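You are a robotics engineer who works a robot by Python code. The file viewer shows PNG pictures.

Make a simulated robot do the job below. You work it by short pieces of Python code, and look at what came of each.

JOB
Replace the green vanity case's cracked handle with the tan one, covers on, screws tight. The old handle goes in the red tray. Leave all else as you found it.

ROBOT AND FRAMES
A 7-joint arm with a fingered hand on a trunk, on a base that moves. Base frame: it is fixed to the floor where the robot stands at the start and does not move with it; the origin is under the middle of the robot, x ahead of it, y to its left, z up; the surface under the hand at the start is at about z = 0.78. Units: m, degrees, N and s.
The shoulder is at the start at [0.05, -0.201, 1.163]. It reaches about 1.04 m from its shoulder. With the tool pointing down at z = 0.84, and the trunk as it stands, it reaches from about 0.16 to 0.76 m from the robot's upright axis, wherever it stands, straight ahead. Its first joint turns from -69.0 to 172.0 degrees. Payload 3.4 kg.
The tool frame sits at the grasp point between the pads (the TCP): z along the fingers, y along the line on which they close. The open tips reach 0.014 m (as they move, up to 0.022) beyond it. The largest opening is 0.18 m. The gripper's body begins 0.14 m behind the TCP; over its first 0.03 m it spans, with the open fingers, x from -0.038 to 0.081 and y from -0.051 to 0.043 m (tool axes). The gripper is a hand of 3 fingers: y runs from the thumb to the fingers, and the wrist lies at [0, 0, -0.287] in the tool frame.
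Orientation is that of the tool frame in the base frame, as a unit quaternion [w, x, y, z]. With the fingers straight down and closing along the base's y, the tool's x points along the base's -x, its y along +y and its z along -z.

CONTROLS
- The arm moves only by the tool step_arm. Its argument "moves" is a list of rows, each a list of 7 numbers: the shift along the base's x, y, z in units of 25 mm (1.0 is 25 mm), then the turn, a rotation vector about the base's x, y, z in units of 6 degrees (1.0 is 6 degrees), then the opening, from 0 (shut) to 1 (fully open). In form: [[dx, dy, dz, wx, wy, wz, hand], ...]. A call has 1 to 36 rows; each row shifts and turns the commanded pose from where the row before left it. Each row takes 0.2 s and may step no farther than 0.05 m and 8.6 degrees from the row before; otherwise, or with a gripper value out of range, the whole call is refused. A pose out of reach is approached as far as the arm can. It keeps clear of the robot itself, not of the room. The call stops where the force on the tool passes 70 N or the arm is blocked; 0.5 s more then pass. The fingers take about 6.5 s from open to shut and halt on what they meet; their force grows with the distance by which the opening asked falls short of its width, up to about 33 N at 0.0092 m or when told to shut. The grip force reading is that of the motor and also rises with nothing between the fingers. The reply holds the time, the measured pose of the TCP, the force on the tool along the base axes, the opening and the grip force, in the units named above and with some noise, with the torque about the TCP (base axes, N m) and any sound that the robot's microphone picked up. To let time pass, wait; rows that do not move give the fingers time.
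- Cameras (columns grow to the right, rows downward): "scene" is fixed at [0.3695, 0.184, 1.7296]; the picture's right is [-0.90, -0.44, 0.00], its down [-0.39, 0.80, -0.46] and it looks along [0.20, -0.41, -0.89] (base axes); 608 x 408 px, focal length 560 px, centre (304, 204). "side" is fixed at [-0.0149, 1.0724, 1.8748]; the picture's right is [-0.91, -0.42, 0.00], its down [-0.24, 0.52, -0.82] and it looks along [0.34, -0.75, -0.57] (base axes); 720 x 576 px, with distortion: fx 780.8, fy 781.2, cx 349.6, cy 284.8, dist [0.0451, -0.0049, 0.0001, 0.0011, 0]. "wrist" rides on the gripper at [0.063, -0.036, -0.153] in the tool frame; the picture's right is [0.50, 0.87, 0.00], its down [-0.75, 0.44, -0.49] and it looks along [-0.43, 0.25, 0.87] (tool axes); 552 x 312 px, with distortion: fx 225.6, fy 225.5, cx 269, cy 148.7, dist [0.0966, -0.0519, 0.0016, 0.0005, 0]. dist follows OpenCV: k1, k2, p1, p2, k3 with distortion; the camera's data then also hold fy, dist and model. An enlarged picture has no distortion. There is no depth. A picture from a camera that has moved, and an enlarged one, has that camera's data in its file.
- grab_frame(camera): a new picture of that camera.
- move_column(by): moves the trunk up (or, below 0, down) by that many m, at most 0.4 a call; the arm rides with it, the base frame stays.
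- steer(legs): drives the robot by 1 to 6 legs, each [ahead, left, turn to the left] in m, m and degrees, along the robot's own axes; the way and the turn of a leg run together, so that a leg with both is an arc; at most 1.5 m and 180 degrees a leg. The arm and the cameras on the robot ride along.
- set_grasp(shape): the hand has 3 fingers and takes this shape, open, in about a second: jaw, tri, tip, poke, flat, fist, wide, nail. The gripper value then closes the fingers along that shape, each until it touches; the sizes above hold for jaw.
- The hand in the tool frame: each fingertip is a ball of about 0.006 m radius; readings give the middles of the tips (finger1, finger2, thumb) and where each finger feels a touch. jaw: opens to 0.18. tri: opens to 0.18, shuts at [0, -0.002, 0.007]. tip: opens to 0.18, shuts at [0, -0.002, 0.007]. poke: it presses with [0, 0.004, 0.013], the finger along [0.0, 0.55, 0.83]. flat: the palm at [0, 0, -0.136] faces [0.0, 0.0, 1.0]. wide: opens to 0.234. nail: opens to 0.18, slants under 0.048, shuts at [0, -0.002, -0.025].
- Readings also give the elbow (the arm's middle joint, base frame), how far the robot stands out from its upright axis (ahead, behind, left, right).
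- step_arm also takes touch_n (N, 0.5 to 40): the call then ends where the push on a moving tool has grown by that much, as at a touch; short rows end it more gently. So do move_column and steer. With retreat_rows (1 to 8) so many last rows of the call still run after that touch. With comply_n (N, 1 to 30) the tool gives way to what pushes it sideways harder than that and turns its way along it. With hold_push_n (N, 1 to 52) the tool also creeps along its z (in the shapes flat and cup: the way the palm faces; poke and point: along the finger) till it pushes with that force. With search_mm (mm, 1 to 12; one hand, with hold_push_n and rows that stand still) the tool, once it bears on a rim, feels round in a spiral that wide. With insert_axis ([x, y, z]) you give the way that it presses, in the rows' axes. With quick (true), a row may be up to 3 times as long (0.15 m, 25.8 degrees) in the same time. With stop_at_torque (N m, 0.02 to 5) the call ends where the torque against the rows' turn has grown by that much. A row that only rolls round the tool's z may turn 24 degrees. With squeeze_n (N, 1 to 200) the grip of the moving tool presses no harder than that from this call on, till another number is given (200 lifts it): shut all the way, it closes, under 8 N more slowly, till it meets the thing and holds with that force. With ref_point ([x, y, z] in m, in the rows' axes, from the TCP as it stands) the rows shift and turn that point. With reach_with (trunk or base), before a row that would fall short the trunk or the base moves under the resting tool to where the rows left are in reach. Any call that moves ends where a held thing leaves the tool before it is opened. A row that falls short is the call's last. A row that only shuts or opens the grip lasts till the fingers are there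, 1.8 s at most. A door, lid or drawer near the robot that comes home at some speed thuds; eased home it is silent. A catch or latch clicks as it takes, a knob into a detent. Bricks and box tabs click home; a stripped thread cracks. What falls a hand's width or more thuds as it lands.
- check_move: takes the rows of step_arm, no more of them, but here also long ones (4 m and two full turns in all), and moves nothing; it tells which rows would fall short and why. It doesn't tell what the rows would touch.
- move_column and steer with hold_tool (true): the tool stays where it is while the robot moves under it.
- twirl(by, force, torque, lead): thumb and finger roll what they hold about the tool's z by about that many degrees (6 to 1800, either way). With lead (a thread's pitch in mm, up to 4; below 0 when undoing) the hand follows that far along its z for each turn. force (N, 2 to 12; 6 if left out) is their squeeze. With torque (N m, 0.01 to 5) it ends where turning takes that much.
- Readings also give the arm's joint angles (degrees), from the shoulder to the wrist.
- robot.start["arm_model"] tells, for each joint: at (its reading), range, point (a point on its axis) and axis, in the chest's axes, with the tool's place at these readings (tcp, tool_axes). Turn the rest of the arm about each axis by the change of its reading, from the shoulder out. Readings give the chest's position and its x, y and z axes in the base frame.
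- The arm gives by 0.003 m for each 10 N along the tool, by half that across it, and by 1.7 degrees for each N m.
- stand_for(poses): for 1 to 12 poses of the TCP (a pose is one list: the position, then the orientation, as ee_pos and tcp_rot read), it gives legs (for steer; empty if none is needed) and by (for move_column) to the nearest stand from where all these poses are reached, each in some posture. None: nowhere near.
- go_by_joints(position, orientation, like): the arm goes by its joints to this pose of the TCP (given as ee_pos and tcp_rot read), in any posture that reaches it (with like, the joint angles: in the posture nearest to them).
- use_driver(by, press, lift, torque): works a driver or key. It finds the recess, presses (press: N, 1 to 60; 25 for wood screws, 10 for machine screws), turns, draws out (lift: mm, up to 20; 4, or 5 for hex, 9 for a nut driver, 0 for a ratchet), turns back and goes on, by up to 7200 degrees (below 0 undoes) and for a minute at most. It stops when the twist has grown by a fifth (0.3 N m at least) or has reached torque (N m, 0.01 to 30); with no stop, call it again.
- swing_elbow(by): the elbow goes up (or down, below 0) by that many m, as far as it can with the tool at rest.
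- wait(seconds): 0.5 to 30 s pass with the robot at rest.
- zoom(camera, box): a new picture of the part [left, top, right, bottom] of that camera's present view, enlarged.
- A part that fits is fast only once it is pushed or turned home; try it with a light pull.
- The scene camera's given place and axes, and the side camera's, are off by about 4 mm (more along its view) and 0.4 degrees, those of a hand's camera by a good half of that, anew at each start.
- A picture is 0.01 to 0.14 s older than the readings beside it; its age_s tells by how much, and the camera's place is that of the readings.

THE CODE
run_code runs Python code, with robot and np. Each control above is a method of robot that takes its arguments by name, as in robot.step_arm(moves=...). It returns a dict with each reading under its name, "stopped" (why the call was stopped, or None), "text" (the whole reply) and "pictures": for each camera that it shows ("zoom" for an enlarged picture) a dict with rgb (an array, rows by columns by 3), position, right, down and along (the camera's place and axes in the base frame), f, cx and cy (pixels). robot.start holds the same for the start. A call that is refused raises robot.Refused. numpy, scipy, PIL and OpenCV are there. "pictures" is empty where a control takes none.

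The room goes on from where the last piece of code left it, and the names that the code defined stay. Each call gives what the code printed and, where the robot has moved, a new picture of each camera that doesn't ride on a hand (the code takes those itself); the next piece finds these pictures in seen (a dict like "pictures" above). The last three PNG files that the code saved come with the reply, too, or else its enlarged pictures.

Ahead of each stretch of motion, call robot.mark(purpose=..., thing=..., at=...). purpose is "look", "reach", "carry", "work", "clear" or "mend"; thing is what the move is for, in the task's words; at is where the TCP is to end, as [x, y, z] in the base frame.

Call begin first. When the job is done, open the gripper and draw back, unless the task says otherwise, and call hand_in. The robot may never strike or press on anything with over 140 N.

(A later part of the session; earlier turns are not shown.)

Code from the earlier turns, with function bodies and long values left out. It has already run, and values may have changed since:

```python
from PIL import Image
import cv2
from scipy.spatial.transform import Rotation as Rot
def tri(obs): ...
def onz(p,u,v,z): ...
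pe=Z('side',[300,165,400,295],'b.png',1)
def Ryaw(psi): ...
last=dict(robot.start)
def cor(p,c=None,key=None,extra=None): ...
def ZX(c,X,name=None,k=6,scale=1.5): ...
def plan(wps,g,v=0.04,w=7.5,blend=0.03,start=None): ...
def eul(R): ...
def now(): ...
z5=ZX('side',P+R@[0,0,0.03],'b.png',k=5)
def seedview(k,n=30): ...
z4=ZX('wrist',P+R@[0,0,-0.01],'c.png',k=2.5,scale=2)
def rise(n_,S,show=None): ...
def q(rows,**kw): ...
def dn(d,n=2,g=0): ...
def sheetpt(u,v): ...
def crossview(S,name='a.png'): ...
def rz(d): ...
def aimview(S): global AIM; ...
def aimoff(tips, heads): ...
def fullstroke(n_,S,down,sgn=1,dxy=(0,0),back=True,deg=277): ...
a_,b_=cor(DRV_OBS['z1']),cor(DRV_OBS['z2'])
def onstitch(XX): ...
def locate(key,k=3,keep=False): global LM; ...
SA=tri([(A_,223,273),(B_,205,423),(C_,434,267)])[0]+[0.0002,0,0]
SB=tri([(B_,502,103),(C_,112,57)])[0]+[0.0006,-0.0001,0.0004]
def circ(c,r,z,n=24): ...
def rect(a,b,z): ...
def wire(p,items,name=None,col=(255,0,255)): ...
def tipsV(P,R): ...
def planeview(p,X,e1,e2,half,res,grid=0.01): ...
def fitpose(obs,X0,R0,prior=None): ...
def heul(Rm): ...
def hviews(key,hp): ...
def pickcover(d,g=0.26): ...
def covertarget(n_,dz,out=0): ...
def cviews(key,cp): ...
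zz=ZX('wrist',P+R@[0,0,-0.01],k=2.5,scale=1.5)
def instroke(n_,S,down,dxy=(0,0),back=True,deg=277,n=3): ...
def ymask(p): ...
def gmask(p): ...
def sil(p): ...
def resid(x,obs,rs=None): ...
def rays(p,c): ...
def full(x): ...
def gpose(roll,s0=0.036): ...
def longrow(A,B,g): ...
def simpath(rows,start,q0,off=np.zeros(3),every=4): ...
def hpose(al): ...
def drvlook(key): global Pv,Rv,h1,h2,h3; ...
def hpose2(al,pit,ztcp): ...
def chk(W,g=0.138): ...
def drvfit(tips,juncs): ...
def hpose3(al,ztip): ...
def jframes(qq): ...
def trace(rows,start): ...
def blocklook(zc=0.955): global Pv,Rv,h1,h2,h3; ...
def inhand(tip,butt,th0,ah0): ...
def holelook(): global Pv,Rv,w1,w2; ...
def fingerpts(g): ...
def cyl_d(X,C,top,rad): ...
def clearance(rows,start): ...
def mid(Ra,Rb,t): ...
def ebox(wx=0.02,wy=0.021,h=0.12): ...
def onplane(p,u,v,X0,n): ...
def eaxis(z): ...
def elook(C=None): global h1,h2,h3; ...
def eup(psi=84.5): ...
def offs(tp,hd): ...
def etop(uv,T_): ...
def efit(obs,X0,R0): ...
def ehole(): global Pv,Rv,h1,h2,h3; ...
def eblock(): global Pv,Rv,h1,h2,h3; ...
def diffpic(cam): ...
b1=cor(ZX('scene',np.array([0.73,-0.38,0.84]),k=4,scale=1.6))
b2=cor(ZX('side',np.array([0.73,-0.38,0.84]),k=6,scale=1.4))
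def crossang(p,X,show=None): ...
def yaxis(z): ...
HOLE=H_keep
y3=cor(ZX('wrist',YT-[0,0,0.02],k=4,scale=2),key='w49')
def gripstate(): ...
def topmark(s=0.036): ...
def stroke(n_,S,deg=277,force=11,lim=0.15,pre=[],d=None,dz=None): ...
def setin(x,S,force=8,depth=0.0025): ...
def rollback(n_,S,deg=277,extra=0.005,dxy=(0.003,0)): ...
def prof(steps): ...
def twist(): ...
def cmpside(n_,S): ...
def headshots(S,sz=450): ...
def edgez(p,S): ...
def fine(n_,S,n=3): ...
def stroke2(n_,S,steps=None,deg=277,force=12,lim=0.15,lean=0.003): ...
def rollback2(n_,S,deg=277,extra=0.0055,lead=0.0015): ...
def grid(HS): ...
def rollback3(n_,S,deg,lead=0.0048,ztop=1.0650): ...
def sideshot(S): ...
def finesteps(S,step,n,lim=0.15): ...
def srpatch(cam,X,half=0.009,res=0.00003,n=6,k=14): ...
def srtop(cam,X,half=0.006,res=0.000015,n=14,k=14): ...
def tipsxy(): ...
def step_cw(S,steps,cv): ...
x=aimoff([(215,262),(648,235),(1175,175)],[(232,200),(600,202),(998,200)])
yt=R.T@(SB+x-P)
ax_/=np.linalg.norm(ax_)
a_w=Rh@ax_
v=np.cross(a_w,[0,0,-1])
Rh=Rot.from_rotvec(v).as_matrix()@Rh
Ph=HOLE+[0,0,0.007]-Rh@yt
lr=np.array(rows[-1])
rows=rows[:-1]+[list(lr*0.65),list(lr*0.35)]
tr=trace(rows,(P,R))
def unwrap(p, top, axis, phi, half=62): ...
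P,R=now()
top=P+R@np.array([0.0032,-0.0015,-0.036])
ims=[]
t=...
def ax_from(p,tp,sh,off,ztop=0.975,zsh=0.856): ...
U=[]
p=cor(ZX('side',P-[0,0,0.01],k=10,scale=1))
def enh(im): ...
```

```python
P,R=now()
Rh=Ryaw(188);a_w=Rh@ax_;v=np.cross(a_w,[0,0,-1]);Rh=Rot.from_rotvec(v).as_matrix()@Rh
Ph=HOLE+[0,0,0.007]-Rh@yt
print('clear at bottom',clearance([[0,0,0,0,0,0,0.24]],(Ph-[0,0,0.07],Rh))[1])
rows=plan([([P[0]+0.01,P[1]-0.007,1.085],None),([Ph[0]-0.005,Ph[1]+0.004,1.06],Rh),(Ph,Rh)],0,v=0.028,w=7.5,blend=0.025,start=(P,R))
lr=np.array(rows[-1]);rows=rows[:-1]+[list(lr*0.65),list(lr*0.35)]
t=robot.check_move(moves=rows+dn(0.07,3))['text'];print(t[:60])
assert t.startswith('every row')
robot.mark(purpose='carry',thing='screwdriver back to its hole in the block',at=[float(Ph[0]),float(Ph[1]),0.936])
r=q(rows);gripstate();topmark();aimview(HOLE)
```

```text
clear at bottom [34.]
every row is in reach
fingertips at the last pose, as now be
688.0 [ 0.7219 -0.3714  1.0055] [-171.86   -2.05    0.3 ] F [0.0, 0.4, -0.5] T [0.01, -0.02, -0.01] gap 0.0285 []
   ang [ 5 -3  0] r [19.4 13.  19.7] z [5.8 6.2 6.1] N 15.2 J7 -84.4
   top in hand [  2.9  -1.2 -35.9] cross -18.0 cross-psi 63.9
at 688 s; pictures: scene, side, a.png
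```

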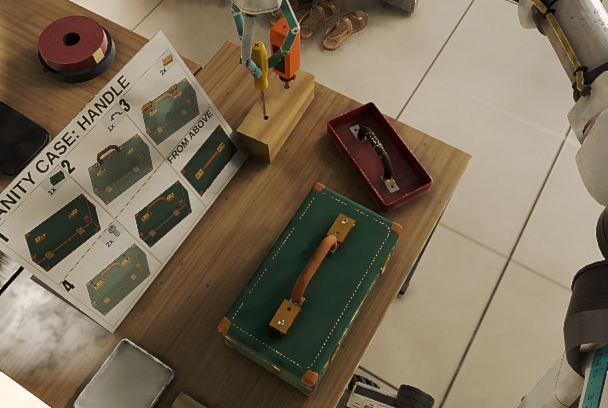

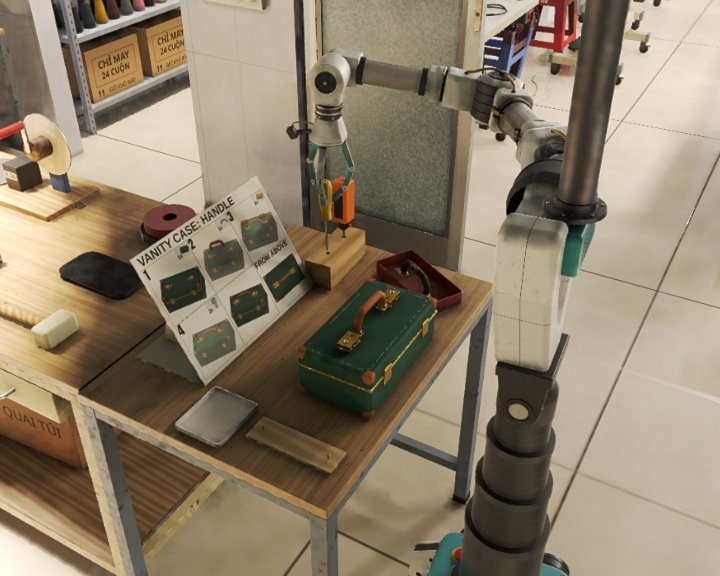

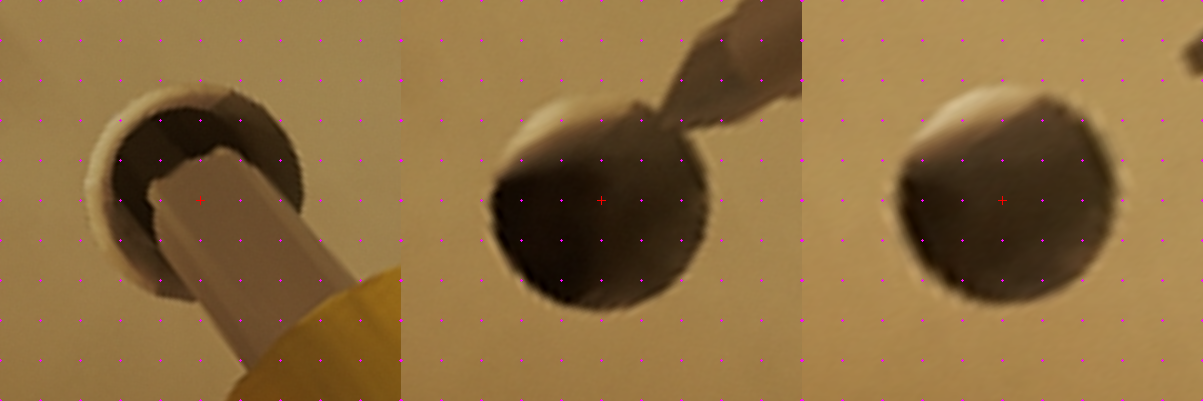

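```python
x=aimoff([(196,180),(667,122),(1192,60)],[(194,192),(600,201),(1006,194)])
assert np.hypot(x[0],x[1])<0.004
rows=[[-x[0]/0.025,-x[1]/0.025,-0.003/0.025,0,0,0,0]]+dn(0.069,12)
r=q(rows,touch_n=3);gripstate();topmark()
za=ZX('side',HOLE+[0,0,0.05],k=6,scale=1);zb=ZX('scene',HOLE+[0,0,0.05],k=3.5,scale=1)
```

```text
tip-head mm [1.5 0.9 7.1] res [-0.3  0.   0.4 -0.2 -0.1  0.2]
691.3 [ 0.7187 -0.3732  0.9345] [-171.85   -2.07    0.45] F [0.6, -0.9, 2.0] T [0.01, 0.01, 0.01] gap 0.0285 []
   ang [ 5 -3  0] r [19.4 13.  19.7] z [5.8 6.2 6.1] N 15.1 J7 -84.7
   top in hand [  3.   -1.2 -35.9] cross -18.0 cross-psi 63.8
at 691 s; pictures: scene, side, 3118_zoom.png, 3119_zoom.png, 3120_zoom.png
```

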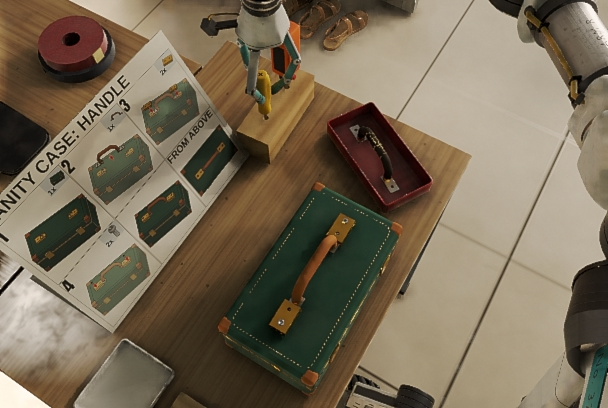

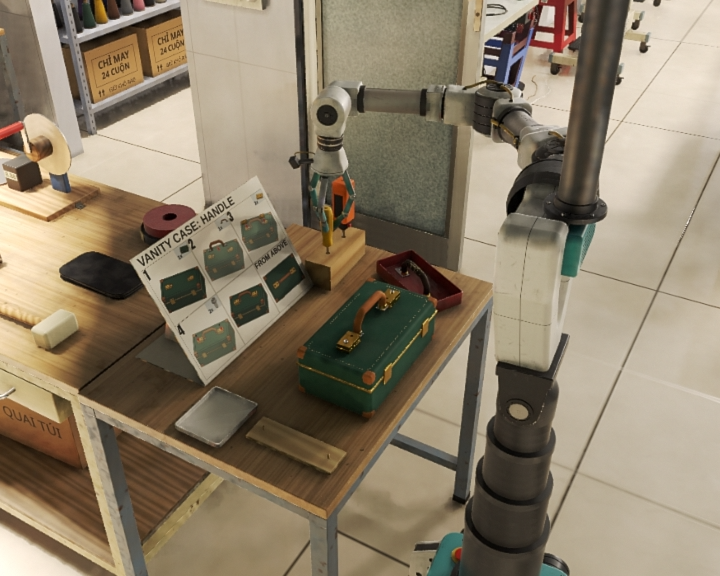

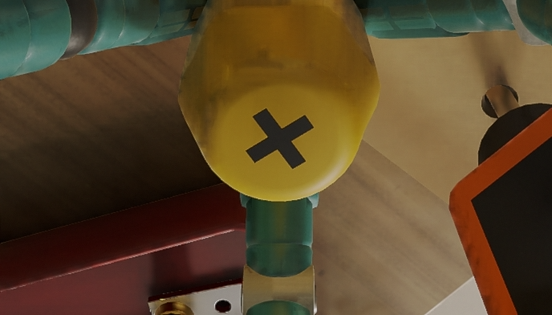

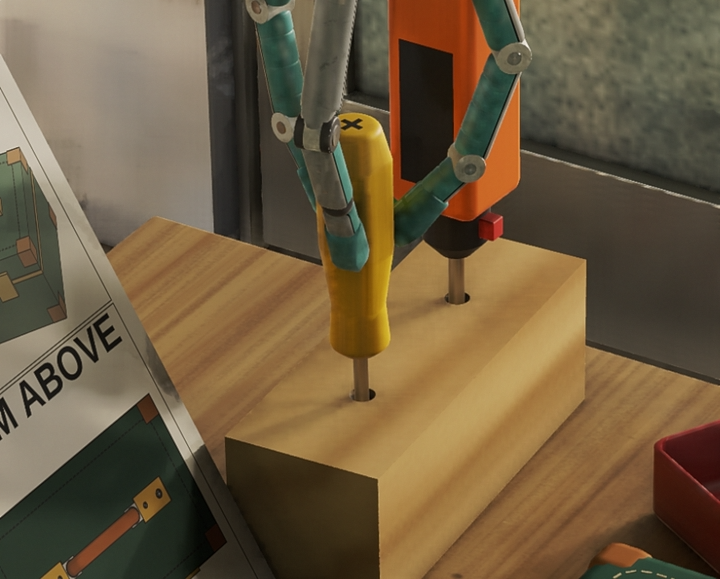

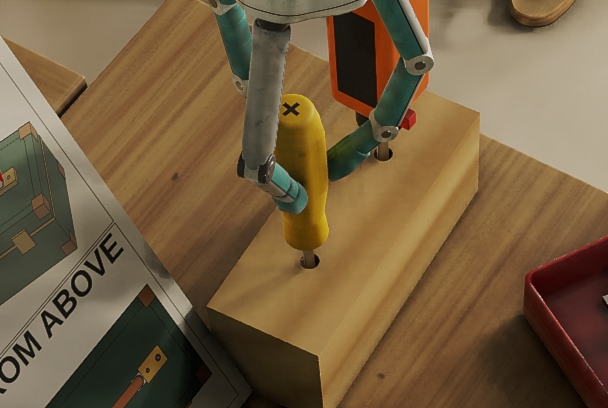

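```python
robot.mark(purpose='clear',thing='screwdriver in its block',at=[0.56,-0.36,1.12])
r=q([[0,0,0,0,0,0,0.29]]);gripstate();print(last['touch'])
za=ZX('side',HOLE+[0,0,0.08],k=6,scale=1);P,R=now();zb=ZX('wrist',P,k=2,scale=1)
```

```text
692.7 [ 0.7191 -0.3725  0.9325] [-171.92   -2.05    0.37] F [0.5, 0.5, 0.1] T [0.02, 0.04, -0.02] gap 0.0522 ['mean force: [-0.23, -0.06, 1.13]']
   ang [ 0 -2  1] r [32.1 32.8 32.5] z [7.1 7.  7.2] N 0.0 J7 -84.6
Traceback (most recent call last):
  File "code234", line 2, in <module>
    r=q([[0,0,0,0,0,0,0.29]]);gripstate();print(last['touch'])
                                                ~~~~^^^^^^^^^
KeyError: 'touch'
at 693 s; pictures: scene, side
```

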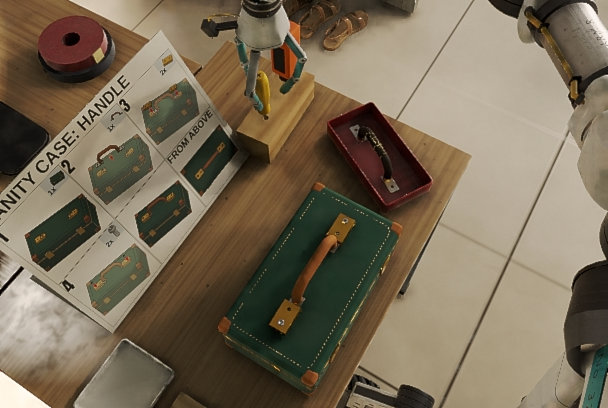

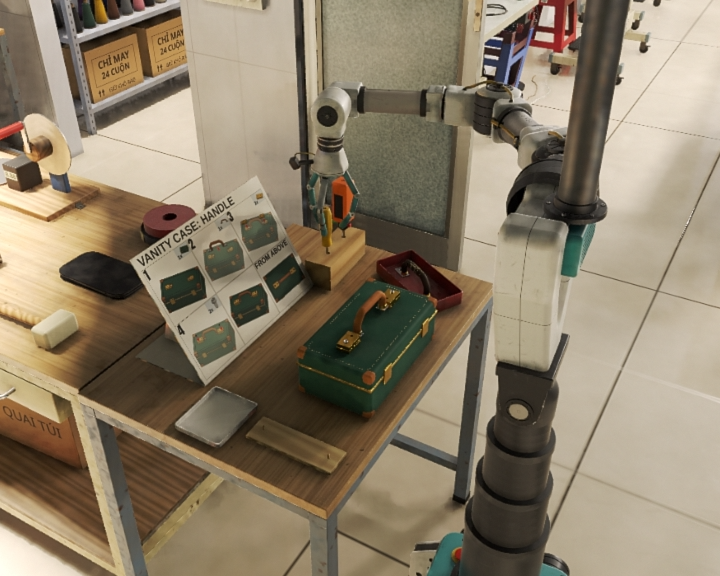

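```python
P,R=now();Pe=np.array([0.53,-0.40,1.14])
rows=plan([([P[0],P[1],1.09],None),(Pe,Ryaw(160))],lambda p: 0.29 if p[2]<1.05 else 1.0,v=0.025,w=6,blend=0.04,start=(P,R))
print(len(rows));print(clearance([r_[:6]+[min(r_[6],0.45)] for r_ in rows],(P,R)))
t=robot.check_move(moves=rows)['text'];print(t[:40]);assert t.startswith('every row')
robot.mark(purpose='clear',thing='hand away from the tools and the case',at=[float(v) for v in Pe])
r=q(rows+[[0,0,0,0,0,0,1.0]],squeeze_n=200)
```

```text
16
[[  6.   6.   6.  23.  45.  73.  93. 107. 115. 124. 137. 153. 171. 191. 207. 216.]
 [ 35.  35.  35.  36.  41.  53.  73.  84.  89.  95. 106. 119. 136. 155. 171. 179.]]
every row is in reach
fingertips at the 
696.5 [ 0.5313 -0.4016  1.1403] [160.1   -0.19   0.03] F [0.2, -0.8, -0.5] T [0.0, 0.01, 0.02] gap 0.1799 []
at 696 s; pictures: scene, side
```

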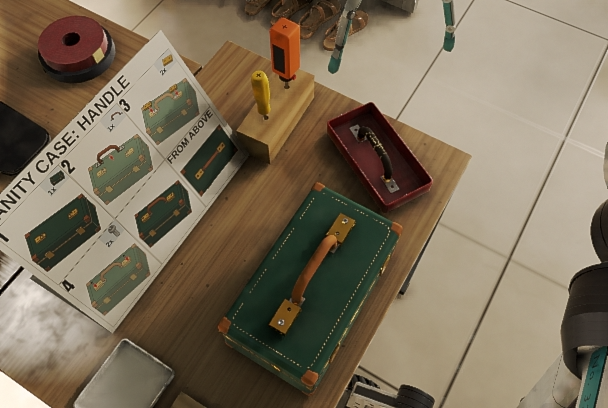

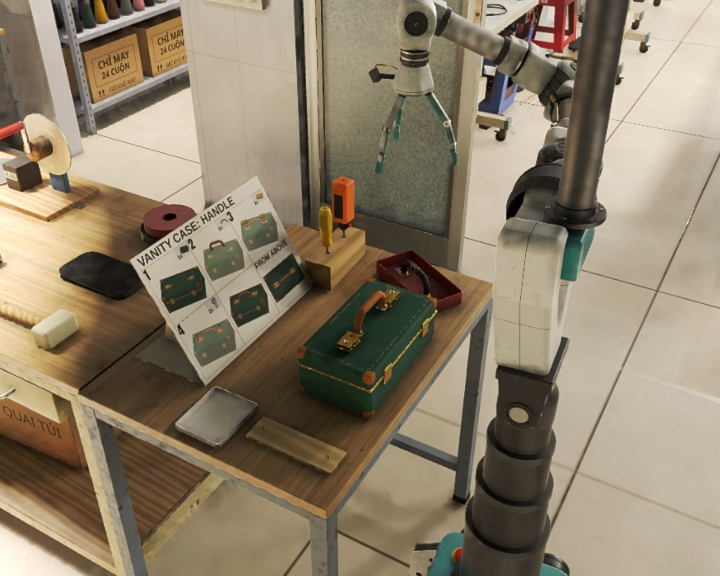

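```python
print(rise('A',SA),rise('B',SB))
Image.fromarray(np.vstack([cmpside('A',SA),cmpside('B',SB)])[::2,::2]).save('a.png')
ims=[]
for c,X,k in (('side',(SA+SB)/2,5),('scene',(SA+SB)/2,2.4),('side',np.array([0.62,-0.41,0.85]),3.6),('wrist',np.array([0.51,-0.41,0.79]),2.5)):
    p=ZX(c,X,k=k,scale=1);t=cv2.resize(p['rgb'],(800,int(800*p['rgb'].shape[0]/p['rgb'].shape[1])));im=np.zeros((640,800,3),np.uint8);im[:t.shape[0]]=t[:640];ims.append(im)
Image.fromarray(np.vstack([np.hstack(ims[:2]),np.hstack(ims[2:])])).save('b.png')
n_=robot.grab_frame(camera='side')['pictures']['side']['rgb'];s_=robot.start['pictures']['side']['rgb']
n2_=robot.grab_frame(camera='scene')['pictures']['scene']['rgb'];s2_=robot.start['pictures']['scene']['rgb']
row2=np.zeros((408,1440,3),np.uint8);row2[:,:608]=s2_;row2[:,720:1328]=n2_
Image.fromarray(np.vstack([np.hstack([s_,n_]),row2])).save('c.png')
```

```text
(-0.0002, -0.0001, 0.97) (-0.0001, 0.0, 0.91)
at 696 s; pictures: a.png, b.png, c.png
```

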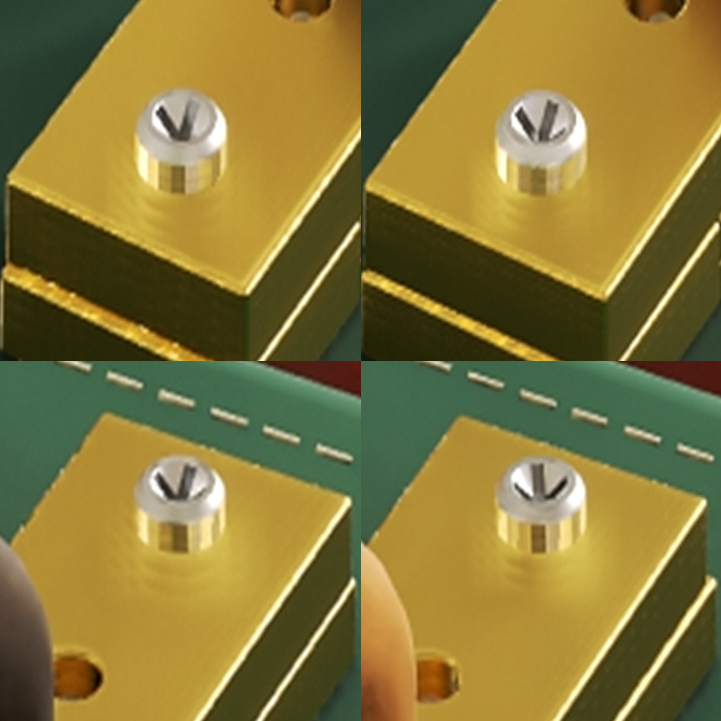

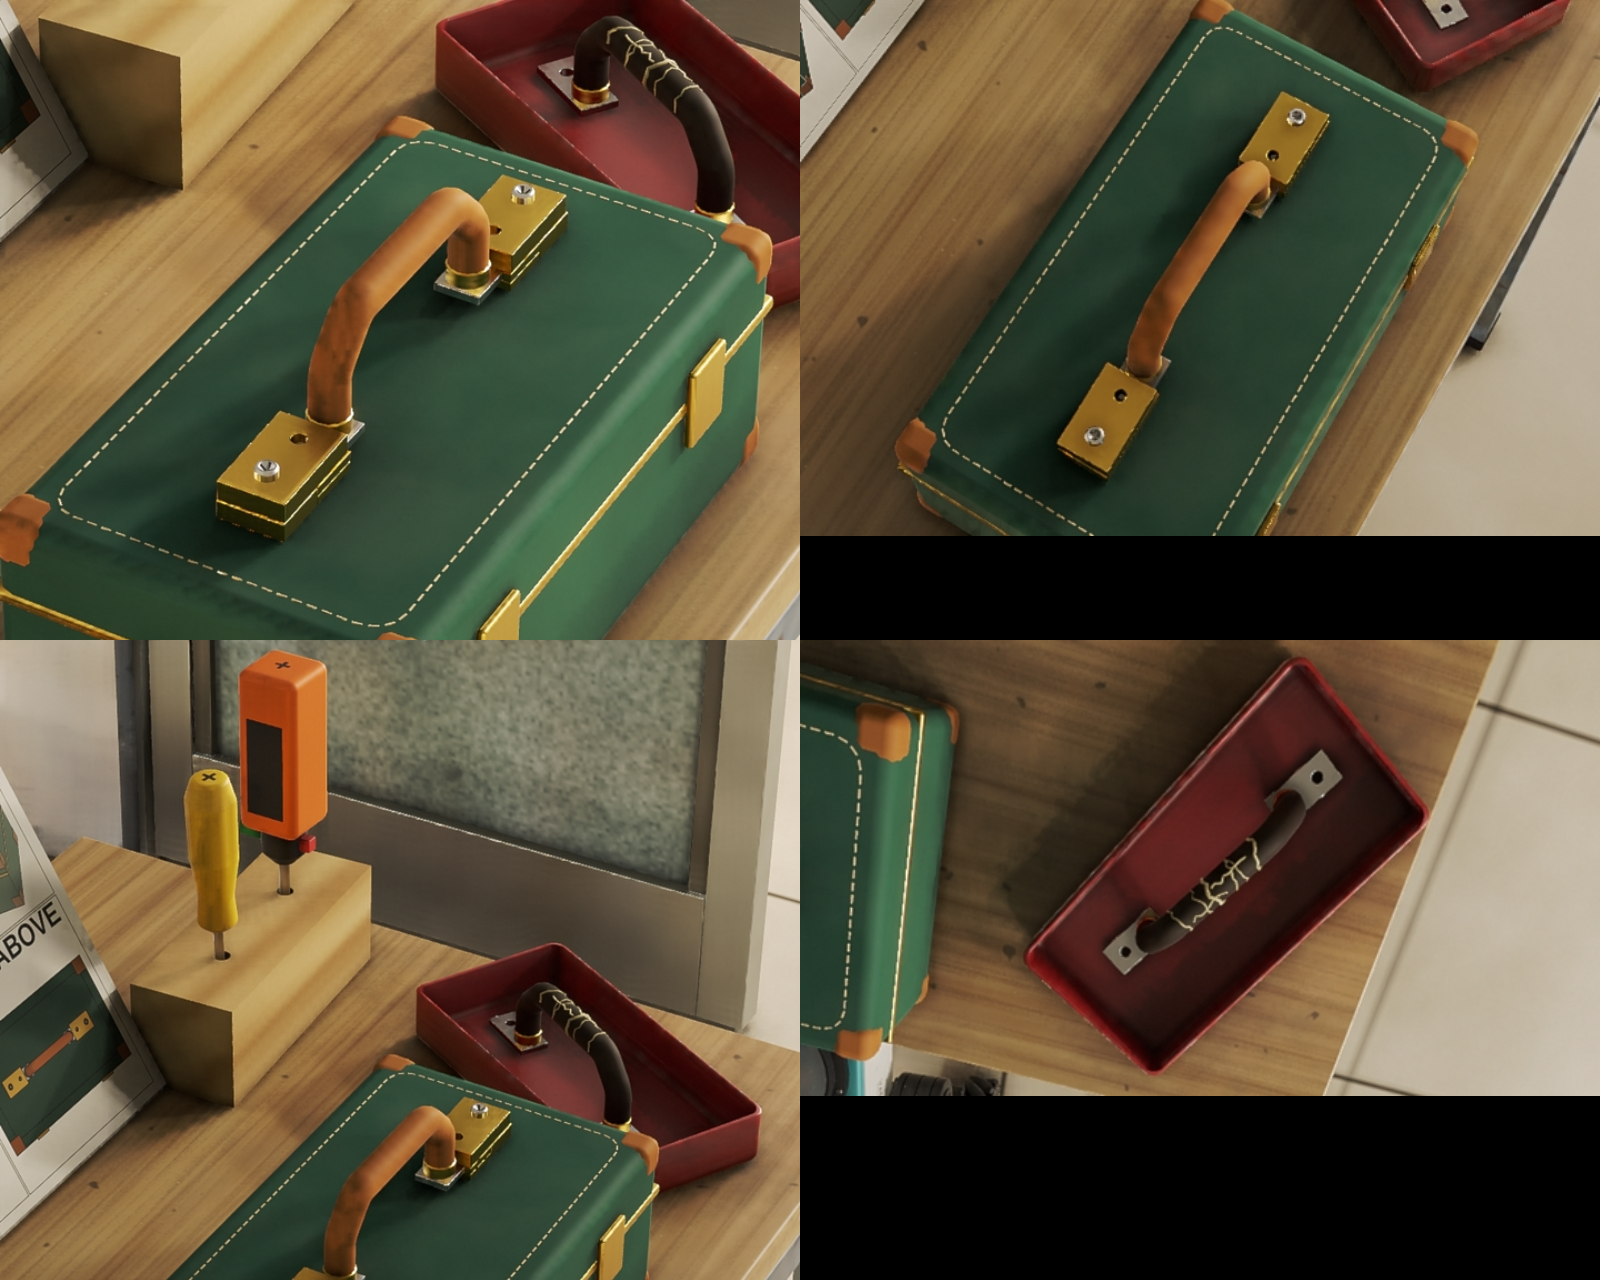

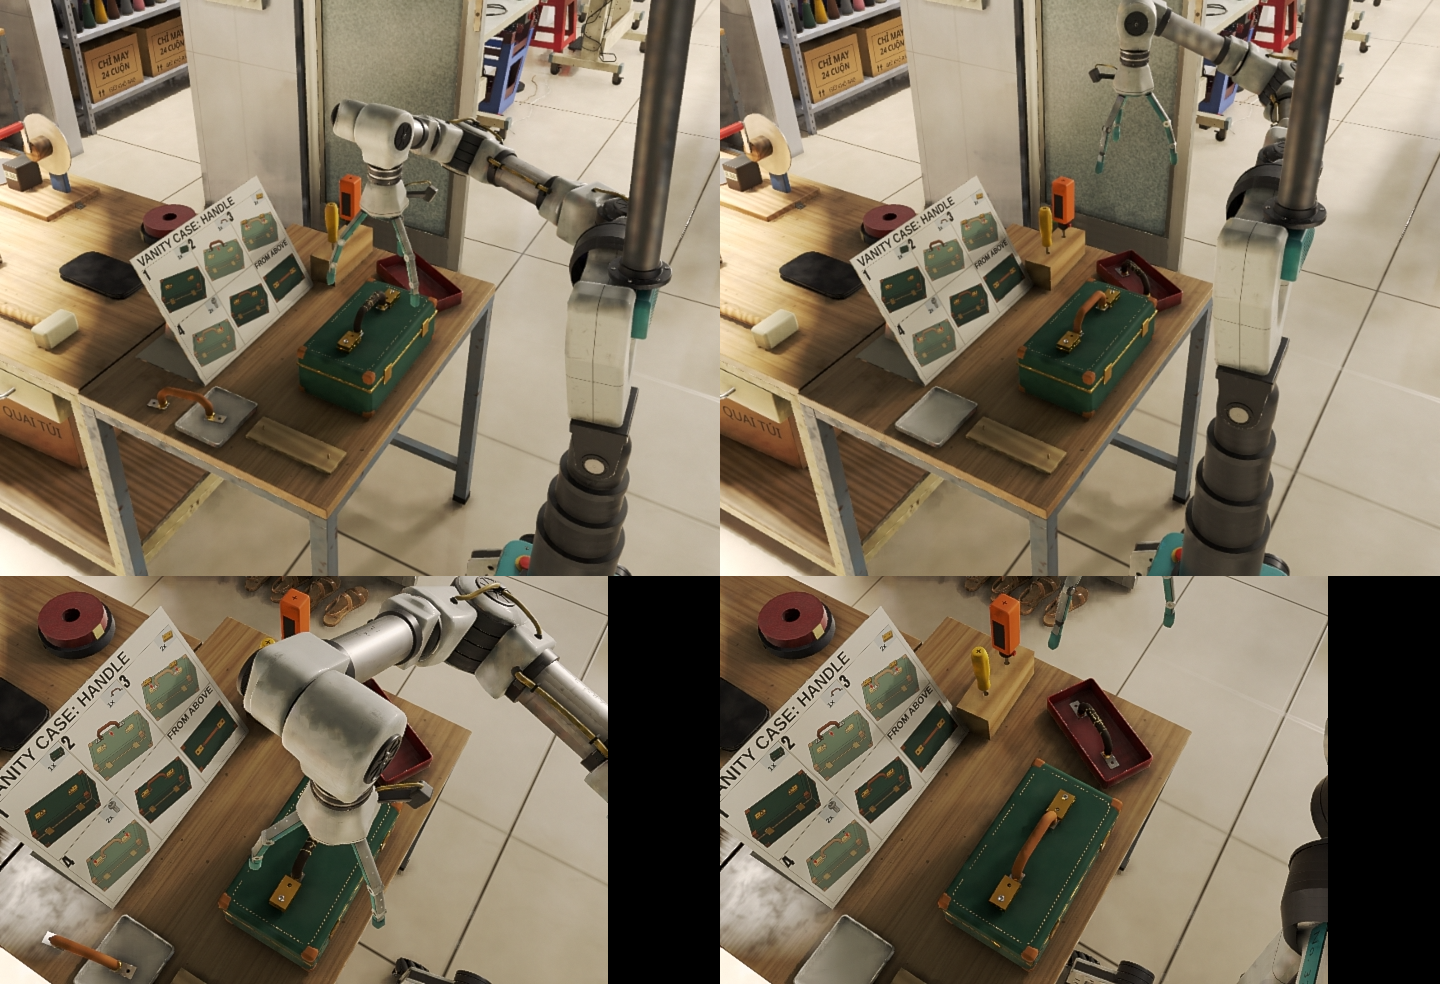

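Request:
hand_in()

```text
Handed in.
```

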